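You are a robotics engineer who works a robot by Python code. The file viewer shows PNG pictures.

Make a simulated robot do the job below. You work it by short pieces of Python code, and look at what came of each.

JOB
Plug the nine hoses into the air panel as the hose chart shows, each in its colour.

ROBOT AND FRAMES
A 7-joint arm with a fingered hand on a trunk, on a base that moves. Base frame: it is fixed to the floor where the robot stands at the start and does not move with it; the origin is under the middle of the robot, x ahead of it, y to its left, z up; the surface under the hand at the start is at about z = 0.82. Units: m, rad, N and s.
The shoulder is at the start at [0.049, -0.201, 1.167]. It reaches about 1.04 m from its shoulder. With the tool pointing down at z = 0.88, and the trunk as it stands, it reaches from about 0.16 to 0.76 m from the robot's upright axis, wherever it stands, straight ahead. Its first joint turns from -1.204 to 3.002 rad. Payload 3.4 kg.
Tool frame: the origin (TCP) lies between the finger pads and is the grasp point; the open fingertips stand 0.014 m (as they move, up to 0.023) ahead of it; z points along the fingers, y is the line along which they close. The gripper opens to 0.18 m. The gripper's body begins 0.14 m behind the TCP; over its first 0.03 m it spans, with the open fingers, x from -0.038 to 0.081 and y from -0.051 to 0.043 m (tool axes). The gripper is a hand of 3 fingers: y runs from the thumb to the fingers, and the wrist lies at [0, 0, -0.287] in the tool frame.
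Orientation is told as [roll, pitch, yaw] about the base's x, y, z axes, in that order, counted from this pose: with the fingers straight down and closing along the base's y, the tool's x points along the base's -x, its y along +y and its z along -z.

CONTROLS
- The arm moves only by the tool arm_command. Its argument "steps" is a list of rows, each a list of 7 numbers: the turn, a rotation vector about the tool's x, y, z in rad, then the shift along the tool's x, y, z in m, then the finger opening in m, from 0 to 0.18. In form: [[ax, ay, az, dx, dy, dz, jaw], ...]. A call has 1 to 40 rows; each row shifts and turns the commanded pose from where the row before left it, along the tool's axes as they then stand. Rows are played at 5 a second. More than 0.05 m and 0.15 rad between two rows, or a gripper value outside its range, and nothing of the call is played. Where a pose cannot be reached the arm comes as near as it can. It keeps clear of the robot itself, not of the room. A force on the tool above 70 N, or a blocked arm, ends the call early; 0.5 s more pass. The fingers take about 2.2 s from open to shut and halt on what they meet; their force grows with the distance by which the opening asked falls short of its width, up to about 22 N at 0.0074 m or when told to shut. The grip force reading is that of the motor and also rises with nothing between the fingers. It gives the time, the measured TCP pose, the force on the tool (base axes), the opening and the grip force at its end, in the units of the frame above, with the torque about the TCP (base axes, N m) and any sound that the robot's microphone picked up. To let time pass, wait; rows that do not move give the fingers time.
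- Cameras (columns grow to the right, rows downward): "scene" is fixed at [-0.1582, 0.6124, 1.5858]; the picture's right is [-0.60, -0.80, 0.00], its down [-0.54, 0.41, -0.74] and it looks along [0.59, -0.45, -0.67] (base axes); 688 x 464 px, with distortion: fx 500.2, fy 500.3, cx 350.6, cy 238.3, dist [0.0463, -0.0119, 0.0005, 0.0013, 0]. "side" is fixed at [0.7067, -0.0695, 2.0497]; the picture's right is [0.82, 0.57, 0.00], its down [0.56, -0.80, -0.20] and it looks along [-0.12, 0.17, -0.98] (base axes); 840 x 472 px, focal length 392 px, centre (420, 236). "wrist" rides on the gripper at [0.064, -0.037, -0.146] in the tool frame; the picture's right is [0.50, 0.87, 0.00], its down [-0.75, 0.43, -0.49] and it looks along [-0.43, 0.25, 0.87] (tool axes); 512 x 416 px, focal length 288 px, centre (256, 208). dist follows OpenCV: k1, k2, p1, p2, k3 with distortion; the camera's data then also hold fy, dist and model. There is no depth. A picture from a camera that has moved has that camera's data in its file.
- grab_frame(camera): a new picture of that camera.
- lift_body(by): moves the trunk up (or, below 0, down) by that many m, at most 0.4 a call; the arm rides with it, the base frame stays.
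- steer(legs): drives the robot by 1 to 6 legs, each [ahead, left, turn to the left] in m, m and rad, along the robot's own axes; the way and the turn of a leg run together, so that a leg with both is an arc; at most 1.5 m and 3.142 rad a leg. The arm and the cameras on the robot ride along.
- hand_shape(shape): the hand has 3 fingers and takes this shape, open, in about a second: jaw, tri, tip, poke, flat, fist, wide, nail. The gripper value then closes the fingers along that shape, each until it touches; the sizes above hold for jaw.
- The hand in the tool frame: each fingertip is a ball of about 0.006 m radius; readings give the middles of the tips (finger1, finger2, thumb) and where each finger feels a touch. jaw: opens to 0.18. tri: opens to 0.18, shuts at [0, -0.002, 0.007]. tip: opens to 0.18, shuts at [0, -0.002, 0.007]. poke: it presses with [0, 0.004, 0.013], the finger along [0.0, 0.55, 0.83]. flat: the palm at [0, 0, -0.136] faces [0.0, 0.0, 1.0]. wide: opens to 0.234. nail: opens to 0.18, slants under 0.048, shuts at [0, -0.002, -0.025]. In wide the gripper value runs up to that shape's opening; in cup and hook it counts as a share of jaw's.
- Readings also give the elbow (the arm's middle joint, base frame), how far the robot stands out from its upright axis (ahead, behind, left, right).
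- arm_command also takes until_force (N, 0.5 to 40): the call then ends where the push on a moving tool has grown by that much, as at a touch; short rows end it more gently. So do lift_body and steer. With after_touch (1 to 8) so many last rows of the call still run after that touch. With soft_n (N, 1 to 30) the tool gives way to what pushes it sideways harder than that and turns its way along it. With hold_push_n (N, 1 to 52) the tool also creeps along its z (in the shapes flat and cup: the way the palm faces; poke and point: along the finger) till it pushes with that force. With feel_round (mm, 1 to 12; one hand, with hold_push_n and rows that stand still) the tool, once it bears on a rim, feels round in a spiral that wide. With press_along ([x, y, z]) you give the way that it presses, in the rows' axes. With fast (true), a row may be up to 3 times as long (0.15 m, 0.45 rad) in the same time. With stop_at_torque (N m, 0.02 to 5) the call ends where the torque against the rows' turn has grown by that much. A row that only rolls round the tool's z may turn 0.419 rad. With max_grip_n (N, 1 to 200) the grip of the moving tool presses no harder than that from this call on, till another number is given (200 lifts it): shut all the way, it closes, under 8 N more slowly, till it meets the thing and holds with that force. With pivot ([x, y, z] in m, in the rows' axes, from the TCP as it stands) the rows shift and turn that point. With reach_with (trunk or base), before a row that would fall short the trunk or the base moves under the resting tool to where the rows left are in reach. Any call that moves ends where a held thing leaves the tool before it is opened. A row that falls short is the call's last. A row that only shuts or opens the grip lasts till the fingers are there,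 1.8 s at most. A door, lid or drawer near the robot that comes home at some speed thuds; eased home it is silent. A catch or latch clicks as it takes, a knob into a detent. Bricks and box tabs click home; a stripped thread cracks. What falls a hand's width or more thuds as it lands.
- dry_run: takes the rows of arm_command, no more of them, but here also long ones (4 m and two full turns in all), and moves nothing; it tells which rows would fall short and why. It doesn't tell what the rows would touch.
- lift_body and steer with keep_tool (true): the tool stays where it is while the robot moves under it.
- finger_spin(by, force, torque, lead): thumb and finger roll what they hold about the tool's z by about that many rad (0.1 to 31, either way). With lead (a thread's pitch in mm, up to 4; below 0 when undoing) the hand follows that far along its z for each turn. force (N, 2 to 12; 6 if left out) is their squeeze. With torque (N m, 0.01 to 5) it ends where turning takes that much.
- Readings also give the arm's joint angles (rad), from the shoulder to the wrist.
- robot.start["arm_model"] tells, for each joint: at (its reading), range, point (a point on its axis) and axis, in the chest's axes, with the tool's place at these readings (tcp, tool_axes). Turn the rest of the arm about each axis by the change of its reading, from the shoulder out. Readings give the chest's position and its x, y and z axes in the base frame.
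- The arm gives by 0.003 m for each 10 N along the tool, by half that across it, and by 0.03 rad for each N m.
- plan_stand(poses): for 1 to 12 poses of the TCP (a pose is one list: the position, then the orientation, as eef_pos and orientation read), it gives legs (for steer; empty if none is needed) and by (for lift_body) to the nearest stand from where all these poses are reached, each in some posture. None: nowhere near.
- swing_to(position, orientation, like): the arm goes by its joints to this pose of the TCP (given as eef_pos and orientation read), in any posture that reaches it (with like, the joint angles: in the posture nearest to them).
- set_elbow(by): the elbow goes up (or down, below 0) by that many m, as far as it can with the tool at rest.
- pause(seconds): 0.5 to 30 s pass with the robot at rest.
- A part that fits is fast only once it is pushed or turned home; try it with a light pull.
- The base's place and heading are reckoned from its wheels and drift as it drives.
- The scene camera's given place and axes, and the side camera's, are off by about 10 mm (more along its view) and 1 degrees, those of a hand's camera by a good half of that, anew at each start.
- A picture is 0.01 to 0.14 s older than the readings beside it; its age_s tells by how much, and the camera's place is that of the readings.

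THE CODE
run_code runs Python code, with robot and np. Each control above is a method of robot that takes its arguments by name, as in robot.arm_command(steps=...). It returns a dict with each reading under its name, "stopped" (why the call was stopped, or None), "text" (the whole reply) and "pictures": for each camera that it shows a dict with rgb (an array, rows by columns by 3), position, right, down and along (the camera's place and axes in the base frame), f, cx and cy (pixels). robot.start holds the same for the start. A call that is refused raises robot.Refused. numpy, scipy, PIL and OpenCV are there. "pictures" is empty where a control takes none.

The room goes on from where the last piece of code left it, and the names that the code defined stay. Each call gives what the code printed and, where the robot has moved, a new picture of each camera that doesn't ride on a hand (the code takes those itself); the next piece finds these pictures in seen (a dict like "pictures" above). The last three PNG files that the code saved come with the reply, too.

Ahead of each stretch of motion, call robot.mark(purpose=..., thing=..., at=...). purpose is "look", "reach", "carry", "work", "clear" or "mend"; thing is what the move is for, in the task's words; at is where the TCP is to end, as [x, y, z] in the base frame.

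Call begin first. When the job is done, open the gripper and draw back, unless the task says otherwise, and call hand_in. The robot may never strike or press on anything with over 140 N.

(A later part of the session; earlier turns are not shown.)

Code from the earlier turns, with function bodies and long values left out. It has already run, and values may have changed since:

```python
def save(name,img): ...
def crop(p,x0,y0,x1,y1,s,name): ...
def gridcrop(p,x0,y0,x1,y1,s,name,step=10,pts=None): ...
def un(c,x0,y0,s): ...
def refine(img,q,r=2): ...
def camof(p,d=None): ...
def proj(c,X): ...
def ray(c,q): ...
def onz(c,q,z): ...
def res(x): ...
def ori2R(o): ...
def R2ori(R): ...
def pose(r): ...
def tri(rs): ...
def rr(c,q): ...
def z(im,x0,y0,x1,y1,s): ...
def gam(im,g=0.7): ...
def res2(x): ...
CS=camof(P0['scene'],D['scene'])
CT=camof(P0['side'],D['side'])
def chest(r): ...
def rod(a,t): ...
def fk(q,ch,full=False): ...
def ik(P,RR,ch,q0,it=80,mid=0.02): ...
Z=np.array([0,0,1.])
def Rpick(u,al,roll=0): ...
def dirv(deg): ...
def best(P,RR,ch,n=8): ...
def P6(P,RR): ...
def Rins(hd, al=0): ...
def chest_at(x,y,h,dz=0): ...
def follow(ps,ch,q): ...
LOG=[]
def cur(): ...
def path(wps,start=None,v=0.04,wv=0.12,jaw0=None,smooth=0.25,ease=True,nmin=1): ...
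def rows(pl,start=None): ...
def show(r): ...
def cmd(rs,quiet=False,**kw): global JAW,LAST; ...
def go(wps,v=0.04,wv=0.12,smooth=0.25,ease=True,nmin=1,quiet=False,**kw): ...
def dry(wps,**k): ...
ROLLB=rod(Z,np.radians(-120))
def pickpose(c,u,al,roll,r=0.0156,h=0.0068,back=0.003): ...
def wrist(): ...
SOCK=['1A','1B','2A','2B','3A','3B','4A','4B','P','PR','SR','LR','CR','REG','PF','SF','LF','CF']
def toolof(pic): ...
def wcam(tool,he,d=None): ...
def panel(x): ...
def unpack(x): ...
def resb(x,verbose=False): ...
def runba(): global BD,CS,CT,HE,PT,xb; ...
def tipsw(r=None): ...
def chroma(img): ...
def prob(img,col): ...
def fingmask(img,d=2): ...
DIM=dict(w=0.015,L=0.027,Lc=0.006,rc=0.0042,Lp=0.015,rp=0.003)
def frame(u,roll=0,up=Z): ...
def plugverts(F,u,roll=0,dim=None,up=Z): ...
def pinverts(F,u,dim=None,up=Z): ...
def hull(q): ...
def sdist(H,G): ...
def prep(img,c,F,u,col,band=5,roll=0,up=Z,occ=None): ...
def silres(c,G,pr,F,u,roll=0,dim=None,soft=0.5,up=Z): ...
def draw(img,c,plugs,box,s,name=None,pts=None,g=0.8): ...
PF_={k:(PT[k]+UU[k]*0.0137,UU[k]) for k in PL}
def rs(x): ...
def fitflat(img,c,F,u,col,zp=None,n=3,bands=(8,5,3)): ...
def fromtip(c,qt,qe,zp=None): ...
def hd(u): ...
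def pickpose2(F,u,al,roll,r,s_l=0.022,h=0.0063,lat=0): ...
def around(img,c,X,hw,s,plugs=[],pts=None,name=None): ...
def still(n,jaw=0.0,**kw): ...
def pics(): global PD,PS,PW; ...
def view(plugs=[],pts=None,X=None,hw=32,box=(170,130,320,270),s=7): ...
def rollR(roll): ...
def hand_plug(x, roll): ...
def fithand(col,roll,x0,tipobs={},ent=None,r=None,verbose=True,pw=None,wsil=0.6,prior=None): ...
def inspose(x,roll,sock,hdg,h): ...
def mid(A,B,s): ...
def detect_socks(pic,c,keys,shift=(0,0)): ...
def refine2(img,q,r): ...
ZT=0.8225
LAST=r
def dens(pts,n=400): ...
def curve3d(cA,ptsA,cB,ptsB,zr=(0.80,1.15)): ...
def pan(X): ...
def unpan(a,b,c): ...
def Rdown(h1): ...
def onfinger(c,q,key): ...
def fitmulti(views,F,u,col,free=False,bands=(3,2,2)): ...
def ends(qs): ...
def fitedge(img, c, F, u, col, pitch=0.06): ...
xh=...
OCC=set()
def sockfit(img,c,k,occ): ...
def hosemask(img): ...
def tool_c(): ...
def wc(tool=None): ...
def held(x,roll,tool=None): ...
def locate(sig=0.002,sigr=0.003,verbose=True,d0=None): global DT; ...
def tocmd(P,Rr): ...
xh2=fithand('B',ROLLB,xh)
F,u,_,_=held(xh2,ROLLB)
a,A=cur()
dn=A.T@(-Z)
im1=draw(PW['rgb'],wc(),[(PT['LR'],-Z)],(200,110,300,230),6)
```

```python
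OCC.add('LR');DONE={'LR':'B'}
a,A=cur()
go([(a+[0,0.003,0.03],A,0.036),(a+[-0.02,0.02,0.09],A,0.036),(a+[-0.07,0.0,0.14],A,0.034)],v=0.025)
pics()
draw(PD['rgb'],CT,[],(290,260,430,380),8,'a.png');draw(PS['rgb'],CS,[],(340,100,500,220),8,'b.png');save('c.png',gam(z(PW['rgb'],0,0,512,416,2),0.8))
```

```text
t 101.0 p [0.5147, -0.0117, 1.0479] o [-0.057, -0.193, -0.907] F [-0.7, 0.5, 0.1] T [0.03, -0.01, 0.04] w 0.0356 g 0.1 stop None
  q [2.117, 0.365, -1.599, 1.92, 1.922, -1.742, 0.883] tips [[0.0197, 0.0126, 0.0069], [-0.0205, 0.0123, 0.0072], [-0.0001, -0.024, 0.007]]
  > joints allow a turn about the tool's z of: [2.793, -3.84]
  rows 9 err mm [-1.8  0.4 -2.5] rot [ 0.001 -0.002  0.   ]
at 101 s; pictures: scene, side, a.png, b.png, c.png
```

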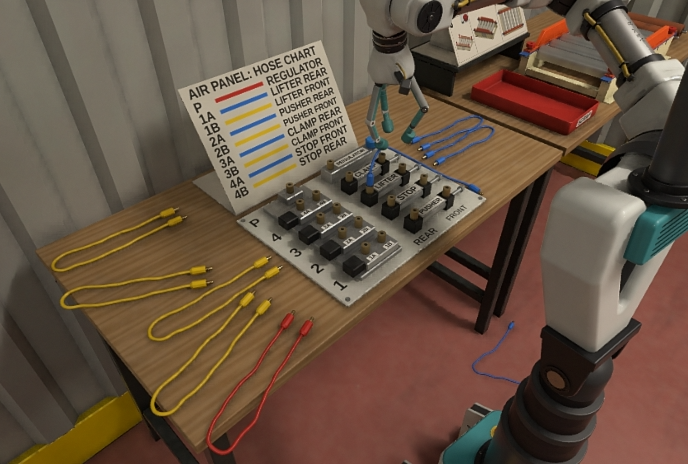

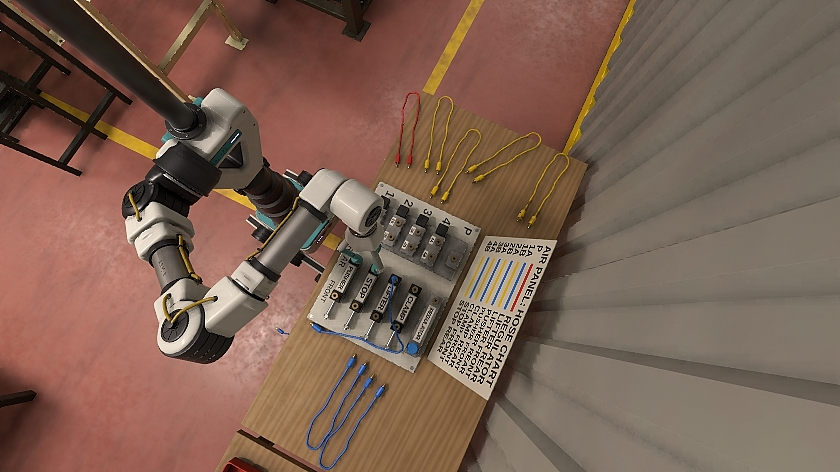

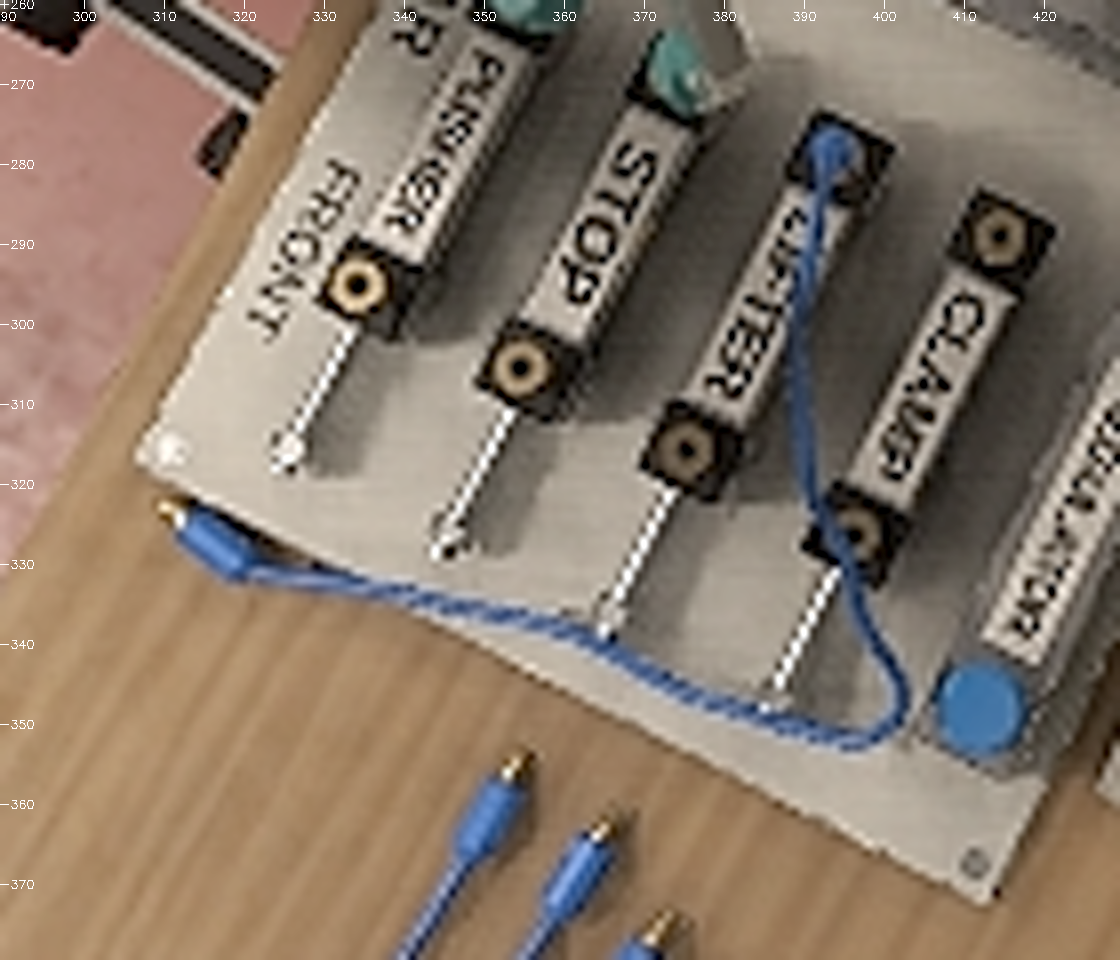

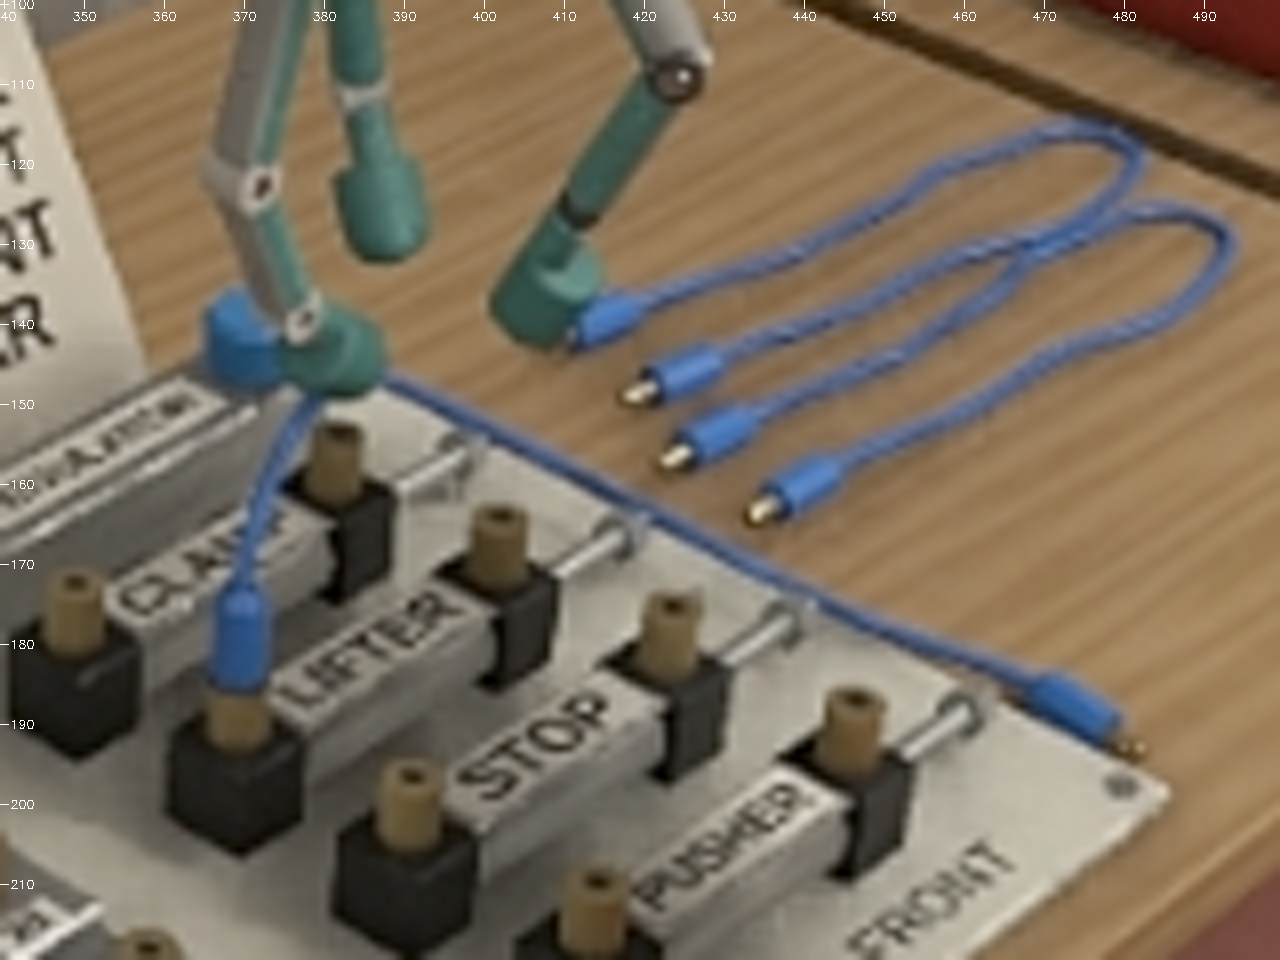

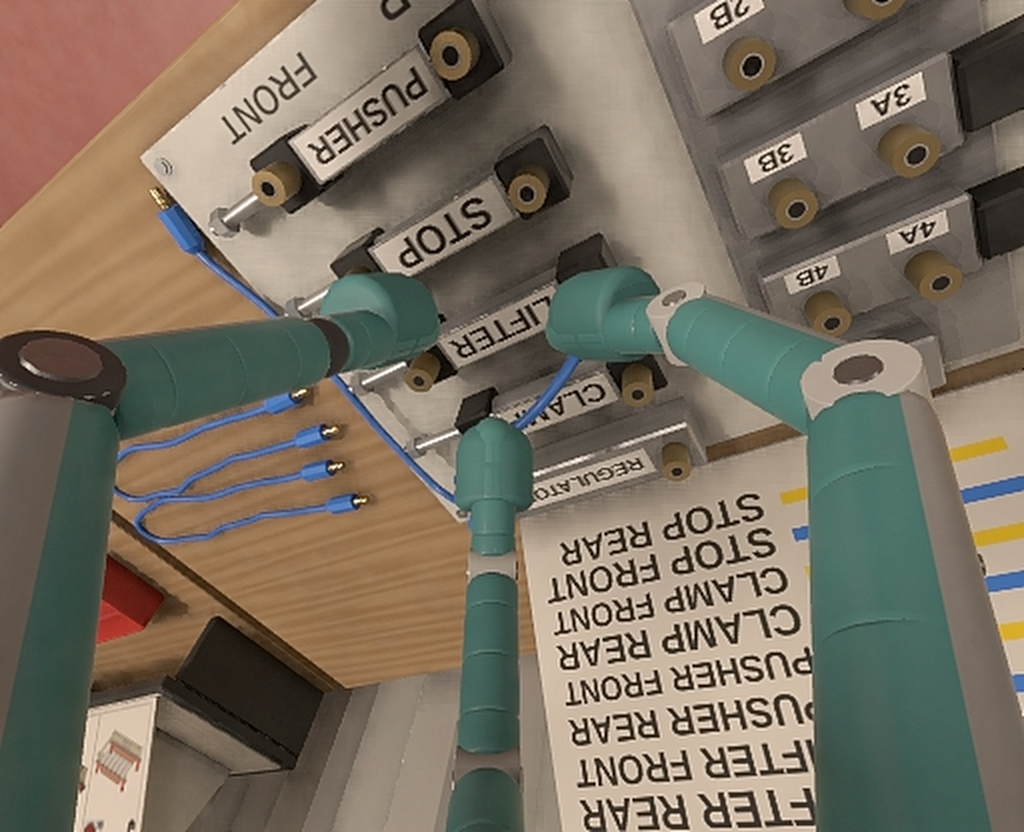

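```python
o=locate()
sA=[un(v,290,260,8) for v in [(250,572),(300,579),(350,589),(400,596),(450,607),(500,614),(560,625),(620,652),(700,698),(780,725),(850,743)]]
cA=[un(v,340,100,8) for v in [(1035,686),(980,665),(900,640),(820,605),(740,560),(650,512),(560,465),(470,420),(390,380),(350,360)]]
C=curve3d(CT,sA,CS,cA);print(np.c_[pan(C[:,:3]),C[:,3]])
wA=[un(v,0,0,2) for v in [(200,253),(220,271),(245,292),(275,315),(340,383),(380,430),(420,470),(452,498)]]
C2=curve3d(wc(),wA,CT,sA);print(np.c_[pan(C2[:,:3]),C2[:,3]])
C2=curve3d(wc(),wA,CS,cA);print(np.c_[pan(C2[:,:3]),C2[:,3]])
t_,e1=ends([(CT,un((160,505),290,260,8)),(CS,un((1143,752),340,100,8)),(wc(),un((153,187),0,0,2))]);e_,e2=ends([(CT,un((250,572),290,260,8)),(CS,un((1033,685),340,100,8)),(wc(),un((199,252),0,0,2))])
print(pan(t_),pan(e_),e1,e2);u=(t_-e_)/np.linalg.norm(t_-e_);F=(t_+e_)/2+u*0.008;print(u,hd(u),np.degrees(np.arcsin(u[2])));PF_['B2a']=(F,u)
sB=[un(v,290,260,8) for v in [(822,190),(805,280),(797,360),(805,460),(835,545),(865,620),(900,690),(895,730)]]
cB=[un(v,340,100,8) for v in [(243,590),(250,540),(265,480),(290,430),(320,398),(345,370),(360,360)]]
print(pan(curve3d(CT,sB,CS,cB)[:,:3]))
view([(F,u)],X=F,hw=22,box=(50,70,170,190),s=8)
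```

```text
DT [ 1.8 -1.2  0.8  0.  -0.2  0.2] {'2B': 0.0, '3A': 0.0, '3B': 0.0, '4A': 0.2, '4B': 0.0, 'PR': 0.1, 'SR': 0.1, 'CR': 0.3, 'REG': 1.2, 'PF': 0.0, 'LF': 0.3}
[[ 0.0035 -0.3949  0.829   0.2608]
 [ 0.0221 -0.3885  0.8315  0.052 ]
 [ 0.0408 -0.3834  0.8315  0.0932]
 [ 0.0594 -0.3771  0.834   0.0567]
 [ 0.0787 -0.372   0.8375  0.0449]
 [ 0.0975 -0.3653  0.844   0.0169]
 [ 0.1201 -0.3583  0.85    0.0951]
 [ 0.1447 -0.3569  0.852   0.0555]
 [ 0.1787 -0.3586  0.851   0.068 ]
 [ 0.2097 -0.3538  0.8545  0.0645]
 [ 0.2357 -0.3477  0.859   0.0904]]
[[ 0.0057 -0.3941  0.8295  0.0406]
 [ 0.0218 -0.3888  0.8325  0.0666]
 [ 0.0416 -0.3831  0.834   0.0369]
 [ 0.0651 -0.3755  0.835   0.0351]
 [ 0.1266 -0.3579  0.851   0.0674]
 [ 0.175  -0.3585  0.851   0.0673]
 [ 0.2202 -0.3515  0.8545  0.0461]
 [ 0.2475 -0.3352  0.867   5.7741]]
[[ 0.0057 -0.395   0.8285  0.0541]
 [ 0.0219 -0.3919  0.829   0.0082]
 [ 0.0423 -0.3888  0.8275  0.0705]
 [ 0.065  -0.3751  0.8355  0.0438]
 [ 0.1268 -0.3584  0.8505  0.0403]
 [ 0.175  -0.3585  0.851   0.0417]
 [ 0.2169 -0.3474  0.8595  0.0156]
 [ 0.2433 -0.3307  0.8725  0.1271]]
[-0.04   -0.3882  0.8288] [ 0.0044 -0.3945  0.8294] [np.float64(0.0006792957624455701), np.float64(0.0008461122498311685), np.float64(0.000987199091924373)] [np.float64(0.0008706030645270476), np.float64(0.00035447860965369626), np.float64(0.0005354330208386444)]
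[-0.9999 -0.0068 -0.0134] -179.6 -0.7698682755117298
[[ 0.1436 -0.177   0.9435]
 [ 0.1531 -0.2077  0.95  ]
 [ 0.1627 -0.2334  0.9465]
 [ 0.1795 -0.2629  0.9295]
 [ 0.2012 -0.285   0.91  ]
 [ 0.2218 -0.3045  0.89  ]
 [ 0.2437 -0.3225  0.8655]
 [ 0.2484 -0.3359  0.8645]]
at 101 s; pictures: a.png, b.png
```

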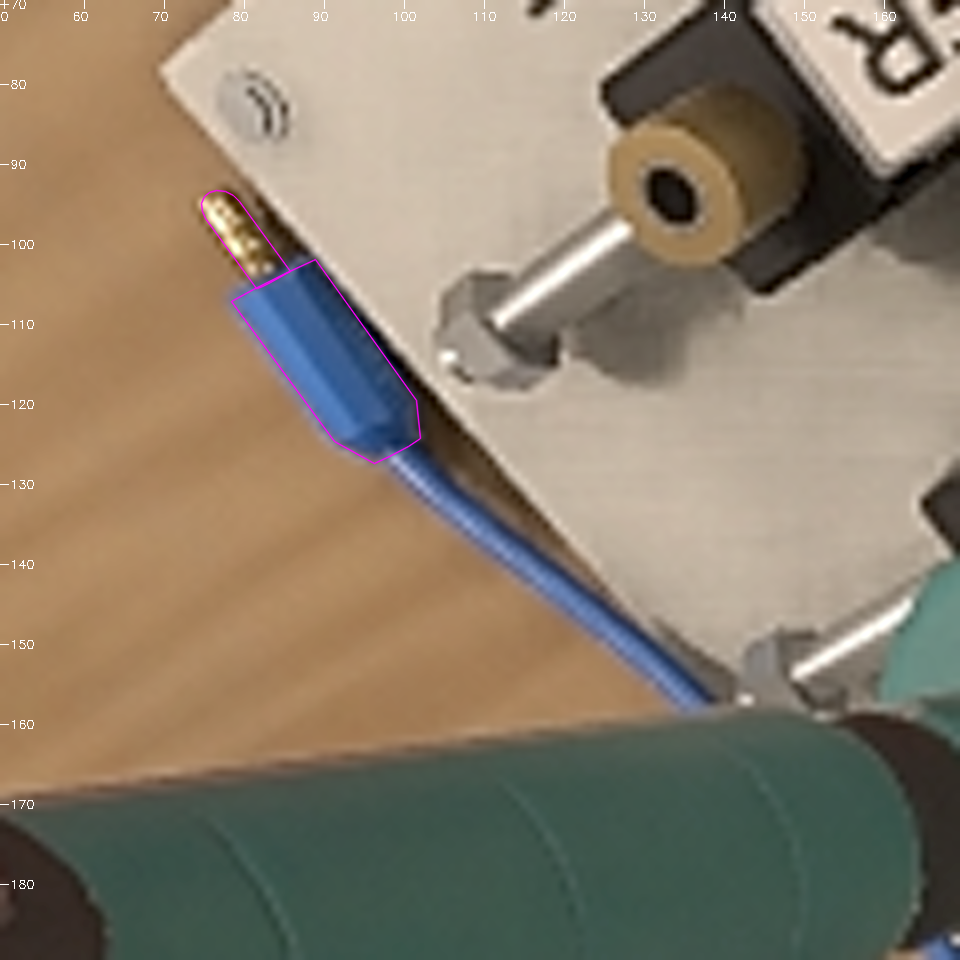

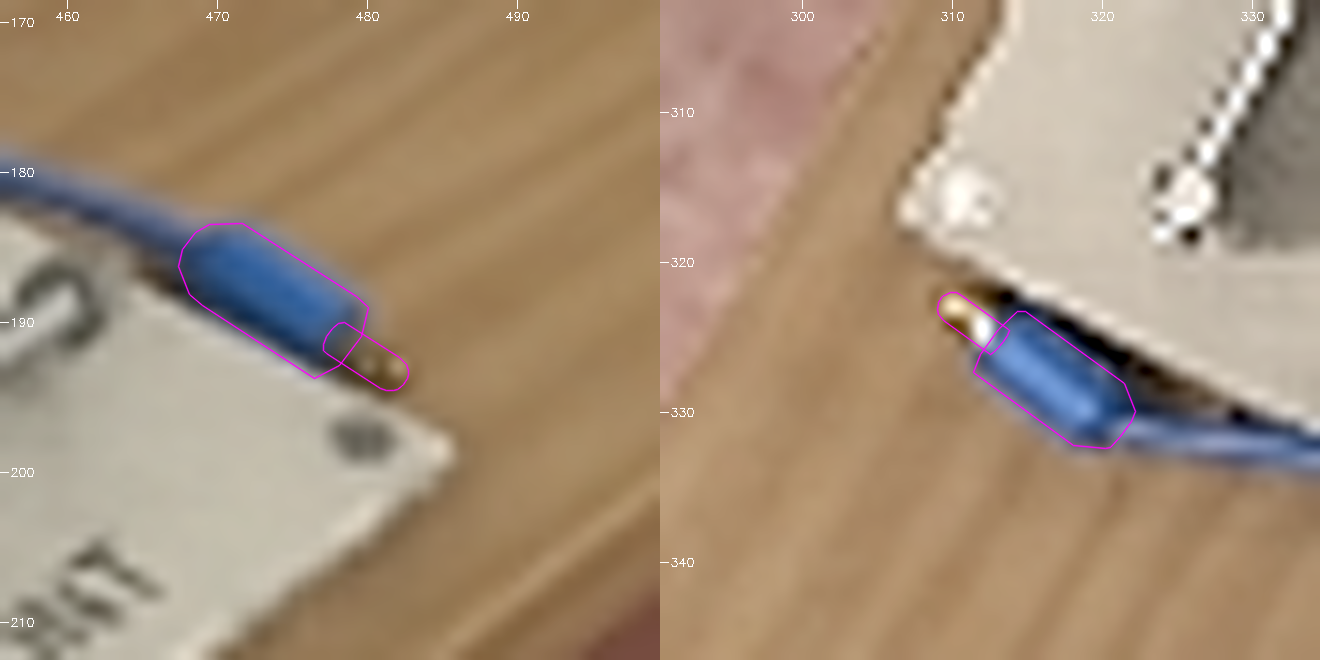

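```python
import inspect, time
from PIL import Image
pics()
def up(img,s): return np.array(Image.fromarray(img).resize((int(img.shape[1]*s),int(img.shape[0]*s)),Image.LANCZOS))
save('a.png',up(PS['rgb'],2));save('b.png',up(PD['rgb'],2));save('c.png',up(PW['rgb'],2))
print(LAST['text'])
```

```text
clock: 101.0
eef_pos: [0.5147, -0.0117, 1.0479]
orientation: [-0.057, -0.193, -0.907]
contact_force: [-0.7, 0.5, 0.1]
wrist_torque: [0.03, -0.01, 0.04]
gripper_width: 0.0356
grasp_force: 0.1
shape: tip
fingertips: [[0.0197, 0.0126, 0.0069], [-0.0205, 0.0123, 0.0072], [-0.0001, -0.024, 0.007]]
joint angles: [2.117, 0.365, -1.599, 1.92, 1.922, -1.742, 0.883]
elbow: [0.3853, -0.3079, 1.3197]
joints allow a turn about the tool's z of: [2.793, -3.84]
trunk travel left (down, up): [-0.27, 0.272]
robot x, y, heading: [0.0006, 0.0006, -0.001]
stands out: [0.58, 0.256, 0.237, 0.371]
chest position: [0.0361, -0.0034, 1.1628]
chest axes: [[0.9943, 0.0003, -0.1062], [0.0, 1.0, 0.0026], [0.1062, -0.0026, 0.9943]]
at 101 s; pictures: a.png, b.png, c.png
```

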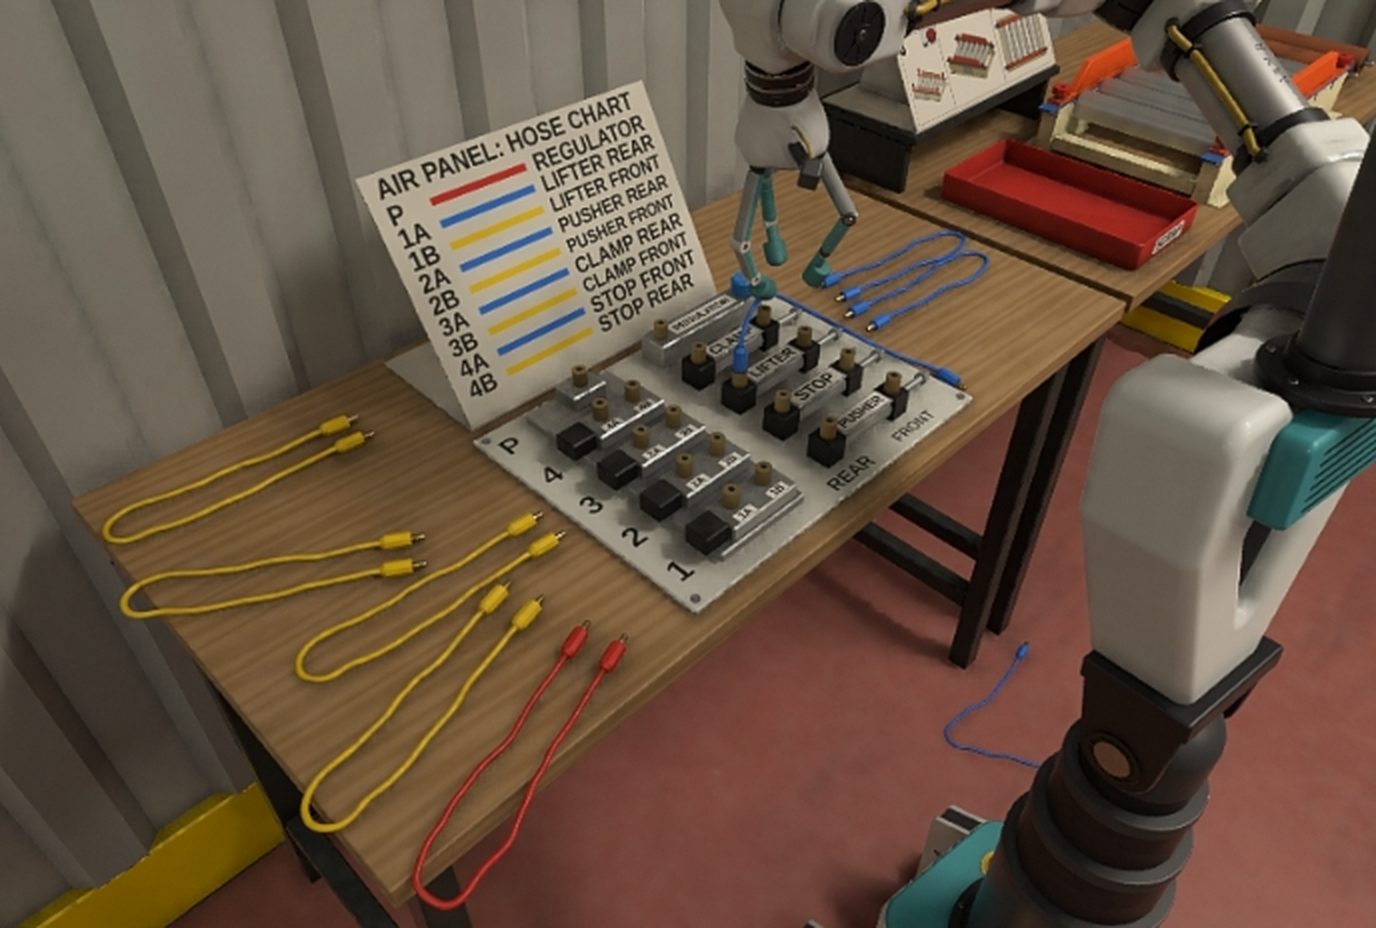

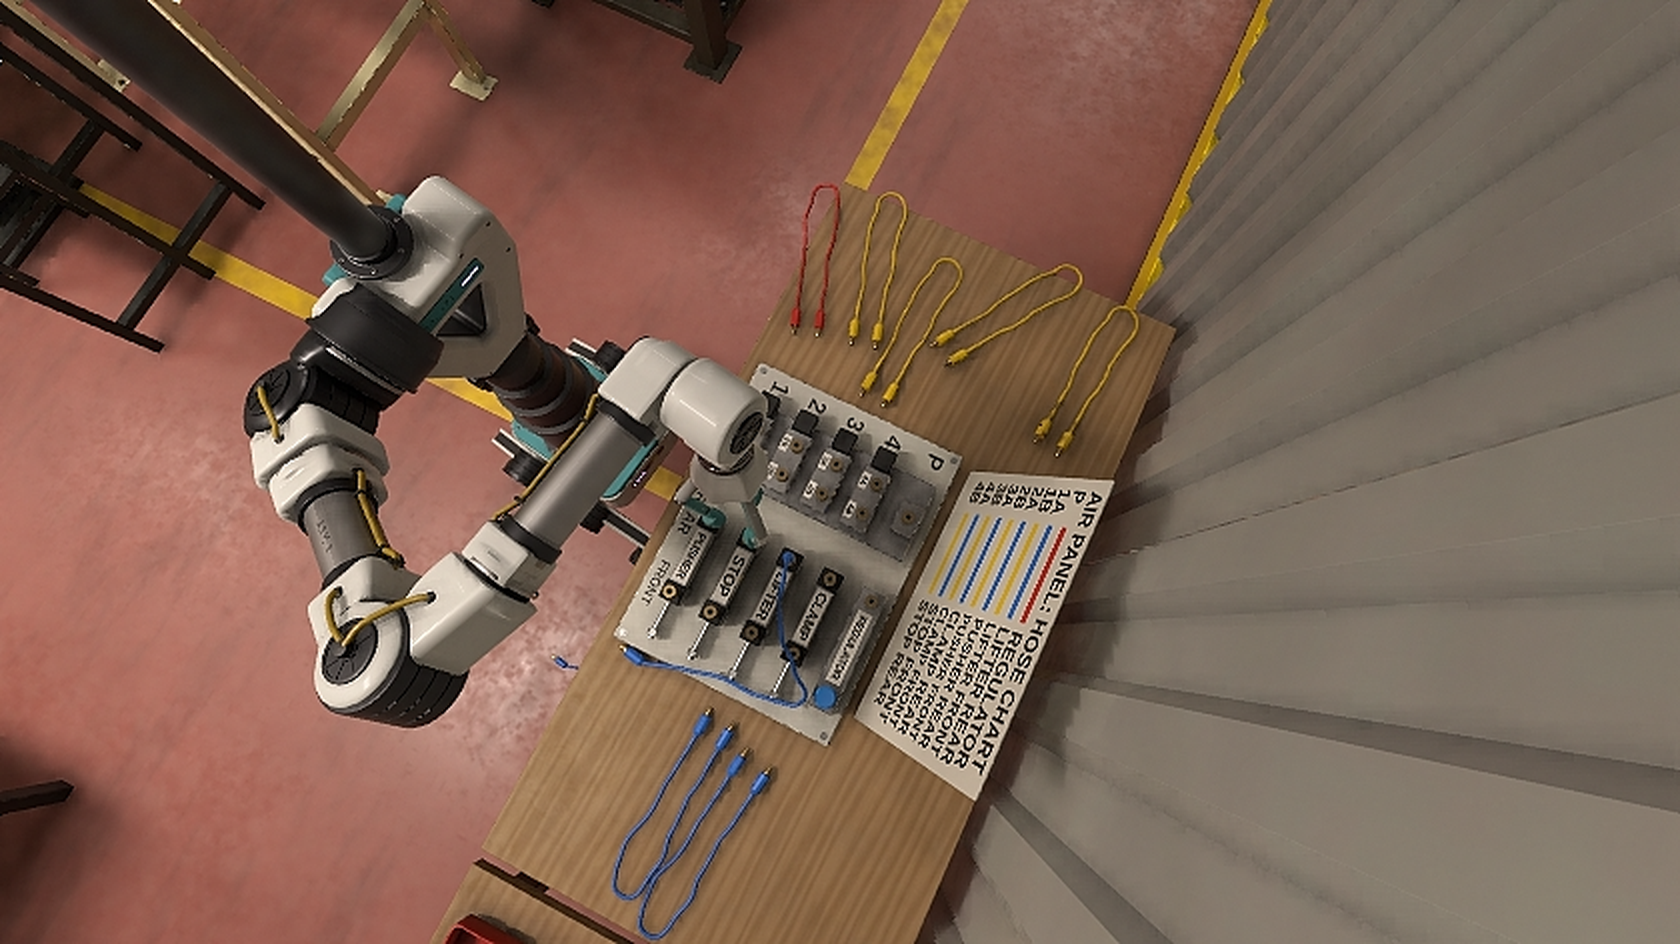

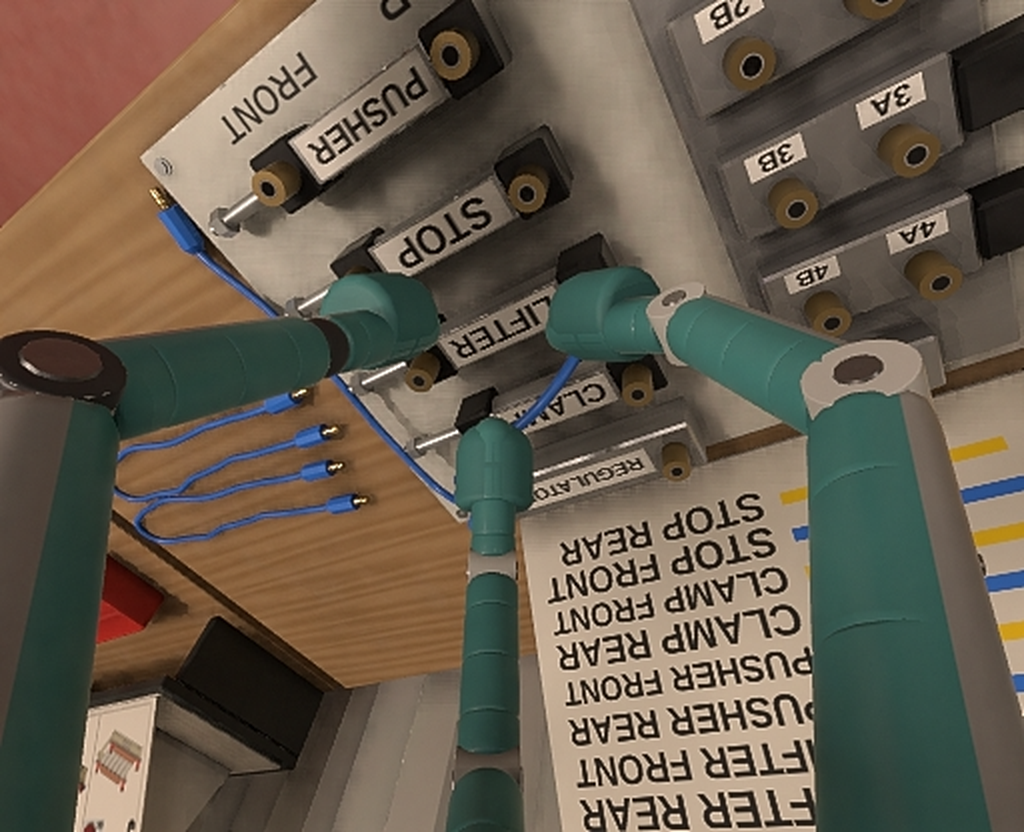

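```python
print(len(LOG),set(r.get('shape') for r in LOG))
for r in LOG:
    tp=np.array(r['fingertips'])
    print(r['clock'],np.round(r['eef_pos'],3),np.round(r['orientation'],2),r['gripper_width'],r['grasp_force'],np.round(r['contact_force'],0),(np.hypot(tp[:,0],tp[:,1])*1000).round(0),r['stopped'])
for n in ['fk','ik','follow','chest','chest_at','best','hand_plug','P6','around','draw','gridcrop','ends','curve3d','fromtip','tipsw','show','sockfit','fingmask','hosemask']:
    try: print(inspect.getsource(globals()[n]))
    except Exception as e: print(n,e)
print(DIM); print({k:np.round(pan(v),4) for k,v in PT.items()})
print(robot.start['arm_model'])
```

```text
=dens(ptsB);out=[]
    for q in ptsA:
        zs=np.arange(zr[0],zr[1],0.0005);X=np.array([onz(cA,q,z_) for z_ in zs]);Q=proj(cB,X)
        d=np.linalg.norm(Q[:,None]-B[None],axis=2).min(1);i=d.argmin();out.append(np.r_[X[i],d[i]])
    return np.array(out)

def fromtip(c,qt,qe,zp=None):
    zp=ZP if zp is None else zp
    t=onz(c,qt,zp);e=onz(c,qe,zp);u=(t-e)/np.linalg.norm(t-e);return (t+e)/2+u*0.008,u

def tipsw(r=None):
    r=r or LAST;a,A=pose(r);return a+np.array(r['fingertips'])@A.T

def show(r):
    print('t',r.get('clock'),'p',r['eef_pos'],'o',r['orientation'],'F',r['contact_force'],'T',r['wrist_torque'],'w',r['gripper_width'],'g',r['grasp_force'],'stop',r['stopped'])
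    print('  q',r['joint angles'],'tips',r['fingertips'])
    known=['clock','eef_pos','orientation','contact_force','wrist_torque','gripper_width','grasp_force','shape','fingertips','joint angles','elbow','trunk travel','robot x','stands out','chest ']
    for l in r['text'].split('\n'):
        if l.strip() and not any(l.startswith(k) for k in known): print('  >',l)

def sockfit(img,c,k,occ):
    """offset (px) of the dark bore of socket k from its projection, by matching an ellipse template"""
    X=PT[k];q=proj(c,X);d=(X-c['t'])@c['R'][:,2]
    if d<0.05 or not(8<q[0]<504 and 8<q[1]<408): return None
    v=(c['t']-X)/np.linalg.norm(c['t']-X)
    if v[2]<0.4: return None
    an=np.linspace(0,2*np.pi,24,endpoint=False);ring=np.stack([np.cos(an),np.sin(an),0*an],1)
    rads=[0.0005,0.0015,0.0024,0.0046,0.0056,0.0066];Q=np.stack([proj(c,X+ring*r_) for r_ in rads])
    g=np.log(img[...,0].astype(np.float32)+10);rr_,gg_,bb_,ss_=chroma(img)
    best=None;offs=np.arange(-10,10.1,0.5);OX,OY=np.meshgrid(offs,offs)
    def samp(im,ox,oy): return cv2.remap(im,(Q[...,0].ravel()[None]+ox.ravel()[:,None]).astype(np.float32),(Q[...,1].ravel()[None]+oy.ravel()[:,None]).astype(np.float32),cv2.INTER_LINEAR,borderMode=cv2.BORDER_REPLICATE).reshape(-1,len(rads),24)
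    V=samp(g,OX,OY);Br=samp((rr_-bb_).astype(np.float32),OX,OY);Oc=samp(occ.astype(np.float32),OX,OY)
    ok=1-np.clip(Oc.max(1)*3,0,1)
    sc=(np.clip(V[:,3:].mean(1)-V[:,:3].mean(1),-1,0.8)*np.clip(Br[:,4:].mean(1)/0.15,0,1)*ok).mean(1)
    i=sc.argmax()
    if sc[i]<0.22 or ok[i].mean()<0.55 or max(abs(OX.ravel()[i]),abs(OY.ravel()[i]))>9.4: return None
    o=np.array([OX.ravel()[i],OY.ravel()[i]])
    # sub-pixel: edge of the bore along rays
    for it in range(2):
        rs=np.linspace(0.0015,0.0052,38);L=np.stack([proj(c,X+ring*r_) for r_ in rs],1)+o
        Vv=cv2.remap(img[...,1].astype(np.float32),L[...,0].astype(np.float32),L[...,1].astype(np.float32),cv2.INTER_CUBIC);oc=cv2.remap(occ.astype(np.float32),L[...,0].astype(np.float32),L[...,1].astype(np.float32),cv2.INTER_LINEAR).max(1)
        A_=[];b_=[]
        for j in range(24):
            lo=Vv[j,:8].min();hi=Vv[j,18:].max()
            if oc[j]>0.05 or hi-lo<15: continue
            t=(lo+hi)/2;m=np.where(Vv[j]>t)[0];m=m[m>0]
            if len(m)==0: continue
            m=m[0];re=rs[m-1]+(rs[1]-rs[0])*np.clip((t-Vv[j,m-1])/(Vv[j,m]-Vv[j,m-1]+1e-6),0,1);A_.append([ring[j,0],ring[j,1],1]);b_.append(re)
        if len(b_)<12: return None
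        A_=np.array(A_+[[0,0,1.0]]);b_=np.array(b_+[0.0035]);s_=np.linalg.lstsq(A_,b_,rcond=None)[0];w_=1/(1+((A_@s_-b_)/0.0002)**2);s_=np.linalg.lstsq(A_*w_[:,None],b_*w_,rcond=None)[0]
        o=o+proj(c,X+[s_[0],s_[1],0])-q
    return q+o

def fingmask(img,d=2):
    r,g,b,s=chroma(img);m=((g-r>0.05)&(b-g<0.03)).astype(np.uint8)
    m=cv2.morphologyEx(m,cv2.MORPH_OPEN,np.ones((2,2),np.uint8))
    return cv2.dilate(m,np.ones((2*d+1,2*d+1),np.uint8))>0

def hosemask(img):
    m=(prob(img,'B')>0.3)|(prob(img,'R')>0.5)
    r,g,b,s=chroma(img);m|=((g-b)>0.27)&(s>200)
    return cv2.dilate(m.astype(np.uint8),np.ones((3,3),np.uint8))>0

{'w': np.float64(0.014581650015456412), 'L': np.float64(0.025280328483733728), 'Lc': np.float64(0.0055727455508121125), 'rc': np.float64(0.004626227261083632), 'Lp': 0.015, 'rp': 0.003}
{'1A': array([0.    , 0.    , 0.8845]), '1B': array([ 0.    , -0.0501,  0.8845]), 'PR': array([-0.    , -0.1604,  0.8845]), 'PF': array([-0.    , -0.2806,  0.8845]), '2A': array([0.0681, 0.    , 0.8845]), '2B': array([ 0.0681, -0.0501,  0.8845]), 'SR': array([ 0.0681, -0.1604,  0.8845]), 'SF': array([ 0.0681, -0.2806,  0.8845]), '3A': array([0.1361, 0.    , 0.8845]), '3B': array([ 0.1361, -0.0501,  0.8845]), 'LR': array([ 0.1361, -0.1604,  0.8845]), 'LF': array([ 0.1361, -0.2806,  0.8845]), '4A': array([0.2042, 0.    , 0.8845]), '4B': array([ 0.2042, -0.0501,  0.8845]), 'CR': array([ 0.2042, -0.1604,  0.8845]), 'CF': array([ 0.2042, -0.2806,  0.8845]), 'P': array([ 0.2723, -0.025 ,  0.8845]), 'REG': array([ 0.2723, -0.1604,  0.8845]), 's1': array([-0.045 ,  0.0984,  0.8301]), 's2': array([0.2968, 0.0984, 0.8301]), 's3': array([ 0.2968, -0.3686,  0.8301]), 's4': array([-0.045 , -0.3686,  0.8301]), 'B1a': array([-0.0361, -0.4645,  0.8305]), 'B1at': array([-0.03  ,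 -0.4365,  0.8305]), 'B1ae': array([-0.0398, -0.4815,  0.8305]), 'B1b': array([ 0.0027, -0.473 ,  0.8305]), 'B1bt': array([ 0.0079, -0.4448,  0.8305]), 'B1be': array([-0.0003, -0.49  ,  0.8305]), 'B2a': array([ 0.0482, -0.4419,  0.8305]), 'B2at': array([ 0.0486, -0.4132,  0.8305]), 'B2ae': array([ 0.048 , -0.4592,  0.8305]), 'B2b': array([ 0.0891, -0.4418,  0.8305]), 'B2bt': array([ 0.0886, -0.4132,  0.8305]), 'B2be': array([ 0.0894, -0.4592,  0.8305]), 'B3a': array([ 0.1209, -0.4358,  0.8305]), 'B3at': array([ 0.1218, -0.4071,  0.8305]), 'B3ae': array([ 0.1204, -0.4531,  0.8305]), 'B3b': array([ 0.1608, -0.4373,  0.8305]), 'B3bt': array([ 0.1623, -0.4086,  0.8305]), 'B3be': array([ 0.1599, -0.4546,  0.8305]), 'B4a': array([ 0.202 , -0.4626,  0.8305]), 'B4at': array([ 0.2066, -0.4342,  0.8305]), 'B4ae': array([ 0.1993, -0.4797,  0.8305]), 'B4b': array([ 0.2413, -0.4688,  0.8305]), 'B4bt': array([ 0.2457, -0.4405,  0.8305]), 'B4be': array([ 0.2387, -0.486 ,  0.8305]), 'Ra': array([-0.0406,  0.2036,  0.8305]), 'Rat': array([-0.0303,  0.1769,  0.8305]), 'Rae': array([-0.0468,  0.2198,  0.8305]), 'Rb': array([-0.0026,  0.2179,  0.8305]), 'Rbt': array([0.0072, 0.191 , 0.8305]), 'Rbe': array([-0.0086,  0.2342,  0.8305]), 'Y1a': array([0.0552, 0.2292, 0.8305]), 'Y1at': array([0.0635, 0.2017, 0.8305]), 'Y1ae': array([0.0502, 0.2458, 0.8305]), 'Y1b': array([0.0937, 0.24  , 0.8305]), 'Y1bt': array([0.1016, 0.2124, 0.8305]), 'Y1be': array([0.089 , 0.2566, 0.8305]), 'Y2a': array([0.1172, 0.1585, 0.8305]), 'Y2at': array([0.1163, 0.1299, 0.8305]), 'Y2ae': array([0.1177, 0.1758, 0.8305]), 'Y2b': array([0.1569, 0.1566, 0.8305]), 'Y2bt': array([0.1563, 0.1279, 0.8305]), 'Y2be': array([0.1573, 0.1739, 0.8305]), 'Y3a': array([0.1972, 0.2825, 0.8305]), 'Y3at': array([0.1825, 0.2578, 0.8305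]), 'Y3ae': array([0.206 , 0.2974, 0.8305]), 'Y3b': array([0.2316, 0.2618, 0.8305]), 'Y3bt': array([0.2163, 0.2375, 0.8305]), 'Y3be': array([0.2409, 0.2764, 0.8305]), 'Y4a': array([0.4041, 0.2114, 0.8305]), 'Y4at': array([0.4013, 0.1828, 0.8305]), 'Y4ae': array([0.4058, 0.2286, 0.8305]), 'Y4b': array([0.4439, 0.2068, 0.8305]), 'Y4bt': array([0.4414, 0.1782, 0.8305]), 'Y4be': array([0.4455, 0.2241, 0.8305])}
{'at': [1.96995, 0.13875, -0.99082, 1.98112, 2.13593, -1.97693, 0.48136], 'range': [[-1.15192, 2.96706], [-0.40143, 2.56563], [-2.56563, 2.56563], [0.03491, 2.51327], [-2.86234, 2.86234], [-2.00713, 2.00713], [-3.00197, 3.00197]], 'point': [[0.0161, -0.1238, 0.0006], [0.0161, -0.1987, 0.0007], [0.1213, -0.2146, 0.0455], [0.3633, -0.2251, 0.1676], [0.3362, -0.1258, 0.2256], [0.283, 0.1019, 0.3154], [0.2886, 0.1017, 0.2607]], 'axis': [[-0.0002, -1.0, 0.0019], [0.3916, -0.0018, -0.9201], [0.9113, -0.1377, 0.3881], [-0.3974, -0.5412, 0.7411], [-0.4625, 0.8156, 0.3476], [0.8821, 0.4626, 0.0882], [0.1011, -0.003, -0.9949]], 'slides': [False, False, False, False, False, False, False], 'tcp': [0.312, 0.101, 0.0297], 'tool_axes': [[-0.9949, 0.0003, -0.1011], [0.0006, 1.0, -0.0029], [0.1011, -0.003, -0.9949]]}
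at 101 s; pictures: none, as the robot has not moved
```

```python
print(len(LOG),set(r.get('shape') for r in LOG))
for r in LOG:
    tp=np.array(r['fingertips']);a,A=pose(r);w=a+tp@A.T
    print(r['clock'],np.round(pan(a),3),'el',round(np.degrees(np.arcsin(-A[2,2]))),'w',r['gripper_width'],'g',r['grasp_force'],np.round(r['contact_force'],0),(np.hypot(tp[:,0],tp[:,1])*1000).round(0),((w[:,2]-ZT)*1000).round(0))
```

```text
42 {'tip', 'tri'}
3.5 [ 0.005 -0.28   1.06 ] el 55 w 0.0799 g 0.1 [1. 0. 0.] [46. 46. 46.] [258. 225. 213.]
6.8 [-0.039 -0.483  0.894] el 28 w 0.0306 g 0.0 [ 1. -0. -0.] [21. 21. 21.] [87. 60. 59.]
8.3 [-0.037 -0.471  0.847] el 28 w 0.0306 g 0.0 [-0. -0.  1.] [21. 21. 21.] [40. 13. 12.]
9.8 [-0.038 -0.471  0.845] el 28 w 0.03 g 0.0 [-0. -0.  2.] [21. 21. 21.] [38. 11. 10.]
11.4 [-0.038 -0.471  0.844] el 28 w 0.0003 g 21.8 [-2. -1.  5.] [7. 5. 8.] [23. 18. 14.]
12.6 [-0.038 -0.47   0.841] el 28 w 0.0003 g 22.2 [0. 0. 1.] [13. 17.  6.] [12. 31. 19.]
17.4 [-0.029 -0.474  0.864] el 47 w 0.0291 g 0.1 [-1. -0. -0.] [20. 21. 21.] [50. 29. 29.]
19.2 [-0.032 -0.471  0.847] el 47 w 0.0273 g 0.1 [ 0. -0.  0.] [19. 20. 18.] [33. 13. 13.]
20.9 [-0.031 -0.471  0.838] el 47 w 0.0268 g 0.2 [ 0. -0.  4.] [19. 19. 18.] [24.  5.  4.]
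22.6 [-0.03  -0.472  0.838] el 47 w 0.0133 g 7.0 [ 1. -0.  3.] [ 9. 14. 11.] [18.  6.  8.]
24.9 [-0.027 -0.456  0.882] el 47 w 0.0133 g 5.4 [1. 0. 0.] [ 7. 15. 13.] [60. 49. 49.]
25.9 [-0.027 -0.456  0.882] el 47 w 0.0131 g 8.8 [ 1.  1. -0.] [ 6. 15. 12.] [59. 49. 52.]
29.2 [-0.011 -0.263  0.964] el 80 w 0.0001 g 3.8 [ 1. -1.  0.] [5. 7. 8.] [133. 134. 134.]
34.1 [ 0.09  -0.451  0.87 ] el 47 w 0.0278 g 0.1 [ 1.  1. -0.] [19. 20. 22.] [56. 35. 35.]
35.6 [ 0.09  -0.445  0.846] el 47 w 0.027 g 0.1 [0. 1. 0.] [19. 18. 20.] [33. 13. 12.]
37.2 [ 0.089 -0.446  0.841] el 47 w 0.0264 g 0.0 [ 0. -0.  1.] [19. 20. 20.] [27.  6.  6.]
39.0 [ 0.091 -0.445  0.841] el 46 w 0.0157 g 11.4 [-0. -0.  4.] [ 3. 11.  9.] [18. 15. 12.]
41.0 [ 0.09  -0.445  0.84 ] el 47 w 0.0263 g 0.0 [-0.  0. -0.] [20. 20. 21.] [27.  6.  6.]
42.2 [ 0.089 -0.447  0.837] el 47 w 0.0183 g 1.4 [ 0. -0.  4.] [12. 15. 14.] [19.  5.  5.]
43.4 [ 0.089 -0.447  0.837] el 47 w 0.0184 g 4.5 [1. 1. 3.] [12. 15. 13.] [19.  5.  6.]
45.4 [ 0.09  -0.435  0.872] el 47 w 0.0172 g 5.5 [ 0.  0. -0.] [ 8. 14. 14.] [51. 39. 40.]
52.8 [ 0.113 -0.284  0.95 ] el 76 w 0.0169 g 5.3 [ 1.  0. -1.] [ 9. 11. 13.] [119. 123. 124.]
56.0 [ 0.215 -0.512  0.887] el 90 w 0.0315 g 0.1 [-0.  1.  1.] [23. 22. 23.] [57. 57. 57.]
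57.5 [ 0.213 -0.514  0.843] el 90 w 0.0286 g 0.0 [-0.  0.  0.] [21. 21. 21.] [12. 13. 13.]
59.3 [ 0.213 -0.514  0.843] el 90 w 0.0 g 5.7 [-0.  0. -1.] [10.  8.  7.] [12. 12. 12.]
62.5 [ 0.111 -0.623  0.866] el 90 w 0.0 g 5.9 [ 1. -1. -0.] [10.  8.  7.] [35. 35. 35.]
64.2 [ 0.11  -0.646  0.852] el 89 w 0.0 g 5.4 [-1.  1.  0.] [10.  8.  7.] [21. 21. 21.]
65.4 [ 0.111 -0.646  0.845] el 89 w 0.0282 g 0.1 [ 1. -1.  0.] [20. 20. 20.] [15. 16. 16.]
68.5 [ 0.115 -0.388  0.874] el 45 w 0.0295 g 0.1 [ 0. -1.  1.] [21. 21. 22.] [61. 39. 38.]
70.4 [ 0.117 -0.39   0.846] el 32 w 0.0282 g 0.1 [-2. -1.  6.] [21. 18. 22.] [37. 14. 10.]
72.5 [ 0.116 -0.393  0.837] el 32 w 0.0179 g 6.7 [-0. -1.  7.] [15.  9. 14.] [24.  8.  5.]
73.3 [ 0.116 -0.393  0.837] el 32 w 0.0184 g 6.8 [-2. -2.  6.] [15.  9. 14.] [24.  8.  5.]
75.2 [ 0.117 -0.388  0.87 ] el 32 w 0.0183 g 14.2 [ 0. -0. -1.] [12.  9. 14.] [54. 40. 39.]
79.1 [ 0.125 -0.276  0.945] el 89 w 0.0183 g 14.0 [-1. -0. -1.] [10.  8. 14.] [117. 117. 116.]
86.9 [ 0.141 -0.16   0.933] el 76 w 0.0179 g 13.8 [0. 0. 0.] [10.  9. 14.] [102. 107. 106.]
90.4 [ 0.138 -0.158  0.927] el 78 w 0.018 g 14.5 [ 0.  0. -0.] [11.  9. 14.] [ 97. 100.  99.]
93.0 [ 0.14  -0.158  0.914] el 78 w 0.0191 g 14.1 [-1.  1. -4.] [11.  8. 13.] [84. 88. 88.]
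94.9 [ 0.139 -0.16   0.91 ] el 78 w 0.0192 g 13.9 [-0.  0. 14.] [11.  9. 13.] [79. 84. 83.]
96.3 [ 0.142 -0.159  0.904] el 78 w 0.0201 g 19.7 [-2. -1. 21.] [10.  7. 13.] [75. 79. 78.]
97.6 [ 0.141 -0.159  0.907] el 78 w 0.0181 g 20.5 [ -3.   0. -11.] [11.  8. 14.] [77. 79. 80.]
98.6 [ 0.141 -0.16   0.91 ] el 78 w 0.0339 g 0.0 [ 0.  0. -0.] [18. 18. 23.] [78. 85. 83.]
101.0 [ 0.07  -0.149  1.048] el 78 w 0.0356 g 0.1 [-1.  0.  0.] [23. 24. 24.] [214. 222. 220.]
at 101 s; pictures: none, as the robot has not moved
```

```python
ROLLA=np.eye(3)
HB2=np.array([unpan(*p) for p in [(0.004,-0.3945,.8302),(0.022,-0.389,.8315),(0.042,-0.383,.833),(0.06,-0.377,.834),(0.079,-0.372,.8375),(0.098,-0.365,.844),(0.12,-0.358,.85),(0.175,-0.3585,.851)]])
Hk=unpan(0.103,-0.3635,0.8375+0.007)
Rh=Rdown(108)
robot.mark(purpose='reach',thing='blue hose (hook it behind its free plug)',at=[float(x) for x in Hk])
w=[(unpan(0.09,-0.33,1.02),Rh,0.03),(Hk+Z*0.045,Rh,0.026)]
dry(w)
go(w,v=0.04)
pics();locate()
view(pts=list(HB2),X=Hk,hw=45,box=(130,90,380,310),s=4)
```

```text
10 every row is in reach
fingertips at the last pose, as now bent (base frame): [[0.574, -0.197, 0.884], [0.603, -0.224, 0.885], [0.564, -0.237, 0.885]]
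t 104.1 p [0.5798, -0.2194, 0.8908] o [0.0, -0.003, -0.734] F [-0.1, 0.7, 0.6] T [-0.01, 0.03, -0.03] w 0.0258 g 0.2 stop None
  q [1.815, 0.876, -1.714, 1.948, 1.641, -1.511, 0.227] tips [[0.0161, 0.0103, 0.0073], [-0.0158, 0.0099, 0.0072], [-0.0003, -0.0186, 0.0072]]
  > joints allow a turn about the tool's z of: [2.793, -3.142]
  rows 10 err mm [ 0.6 -0.4  1.3] rot [-0.002 -0.002 -0.001]
DT [ 0.8 -1.2 -0.  -0.  -0.   0.4] {'SF': 0.0}
at 104 s; pictures: scene, side, a.png, b.png
```

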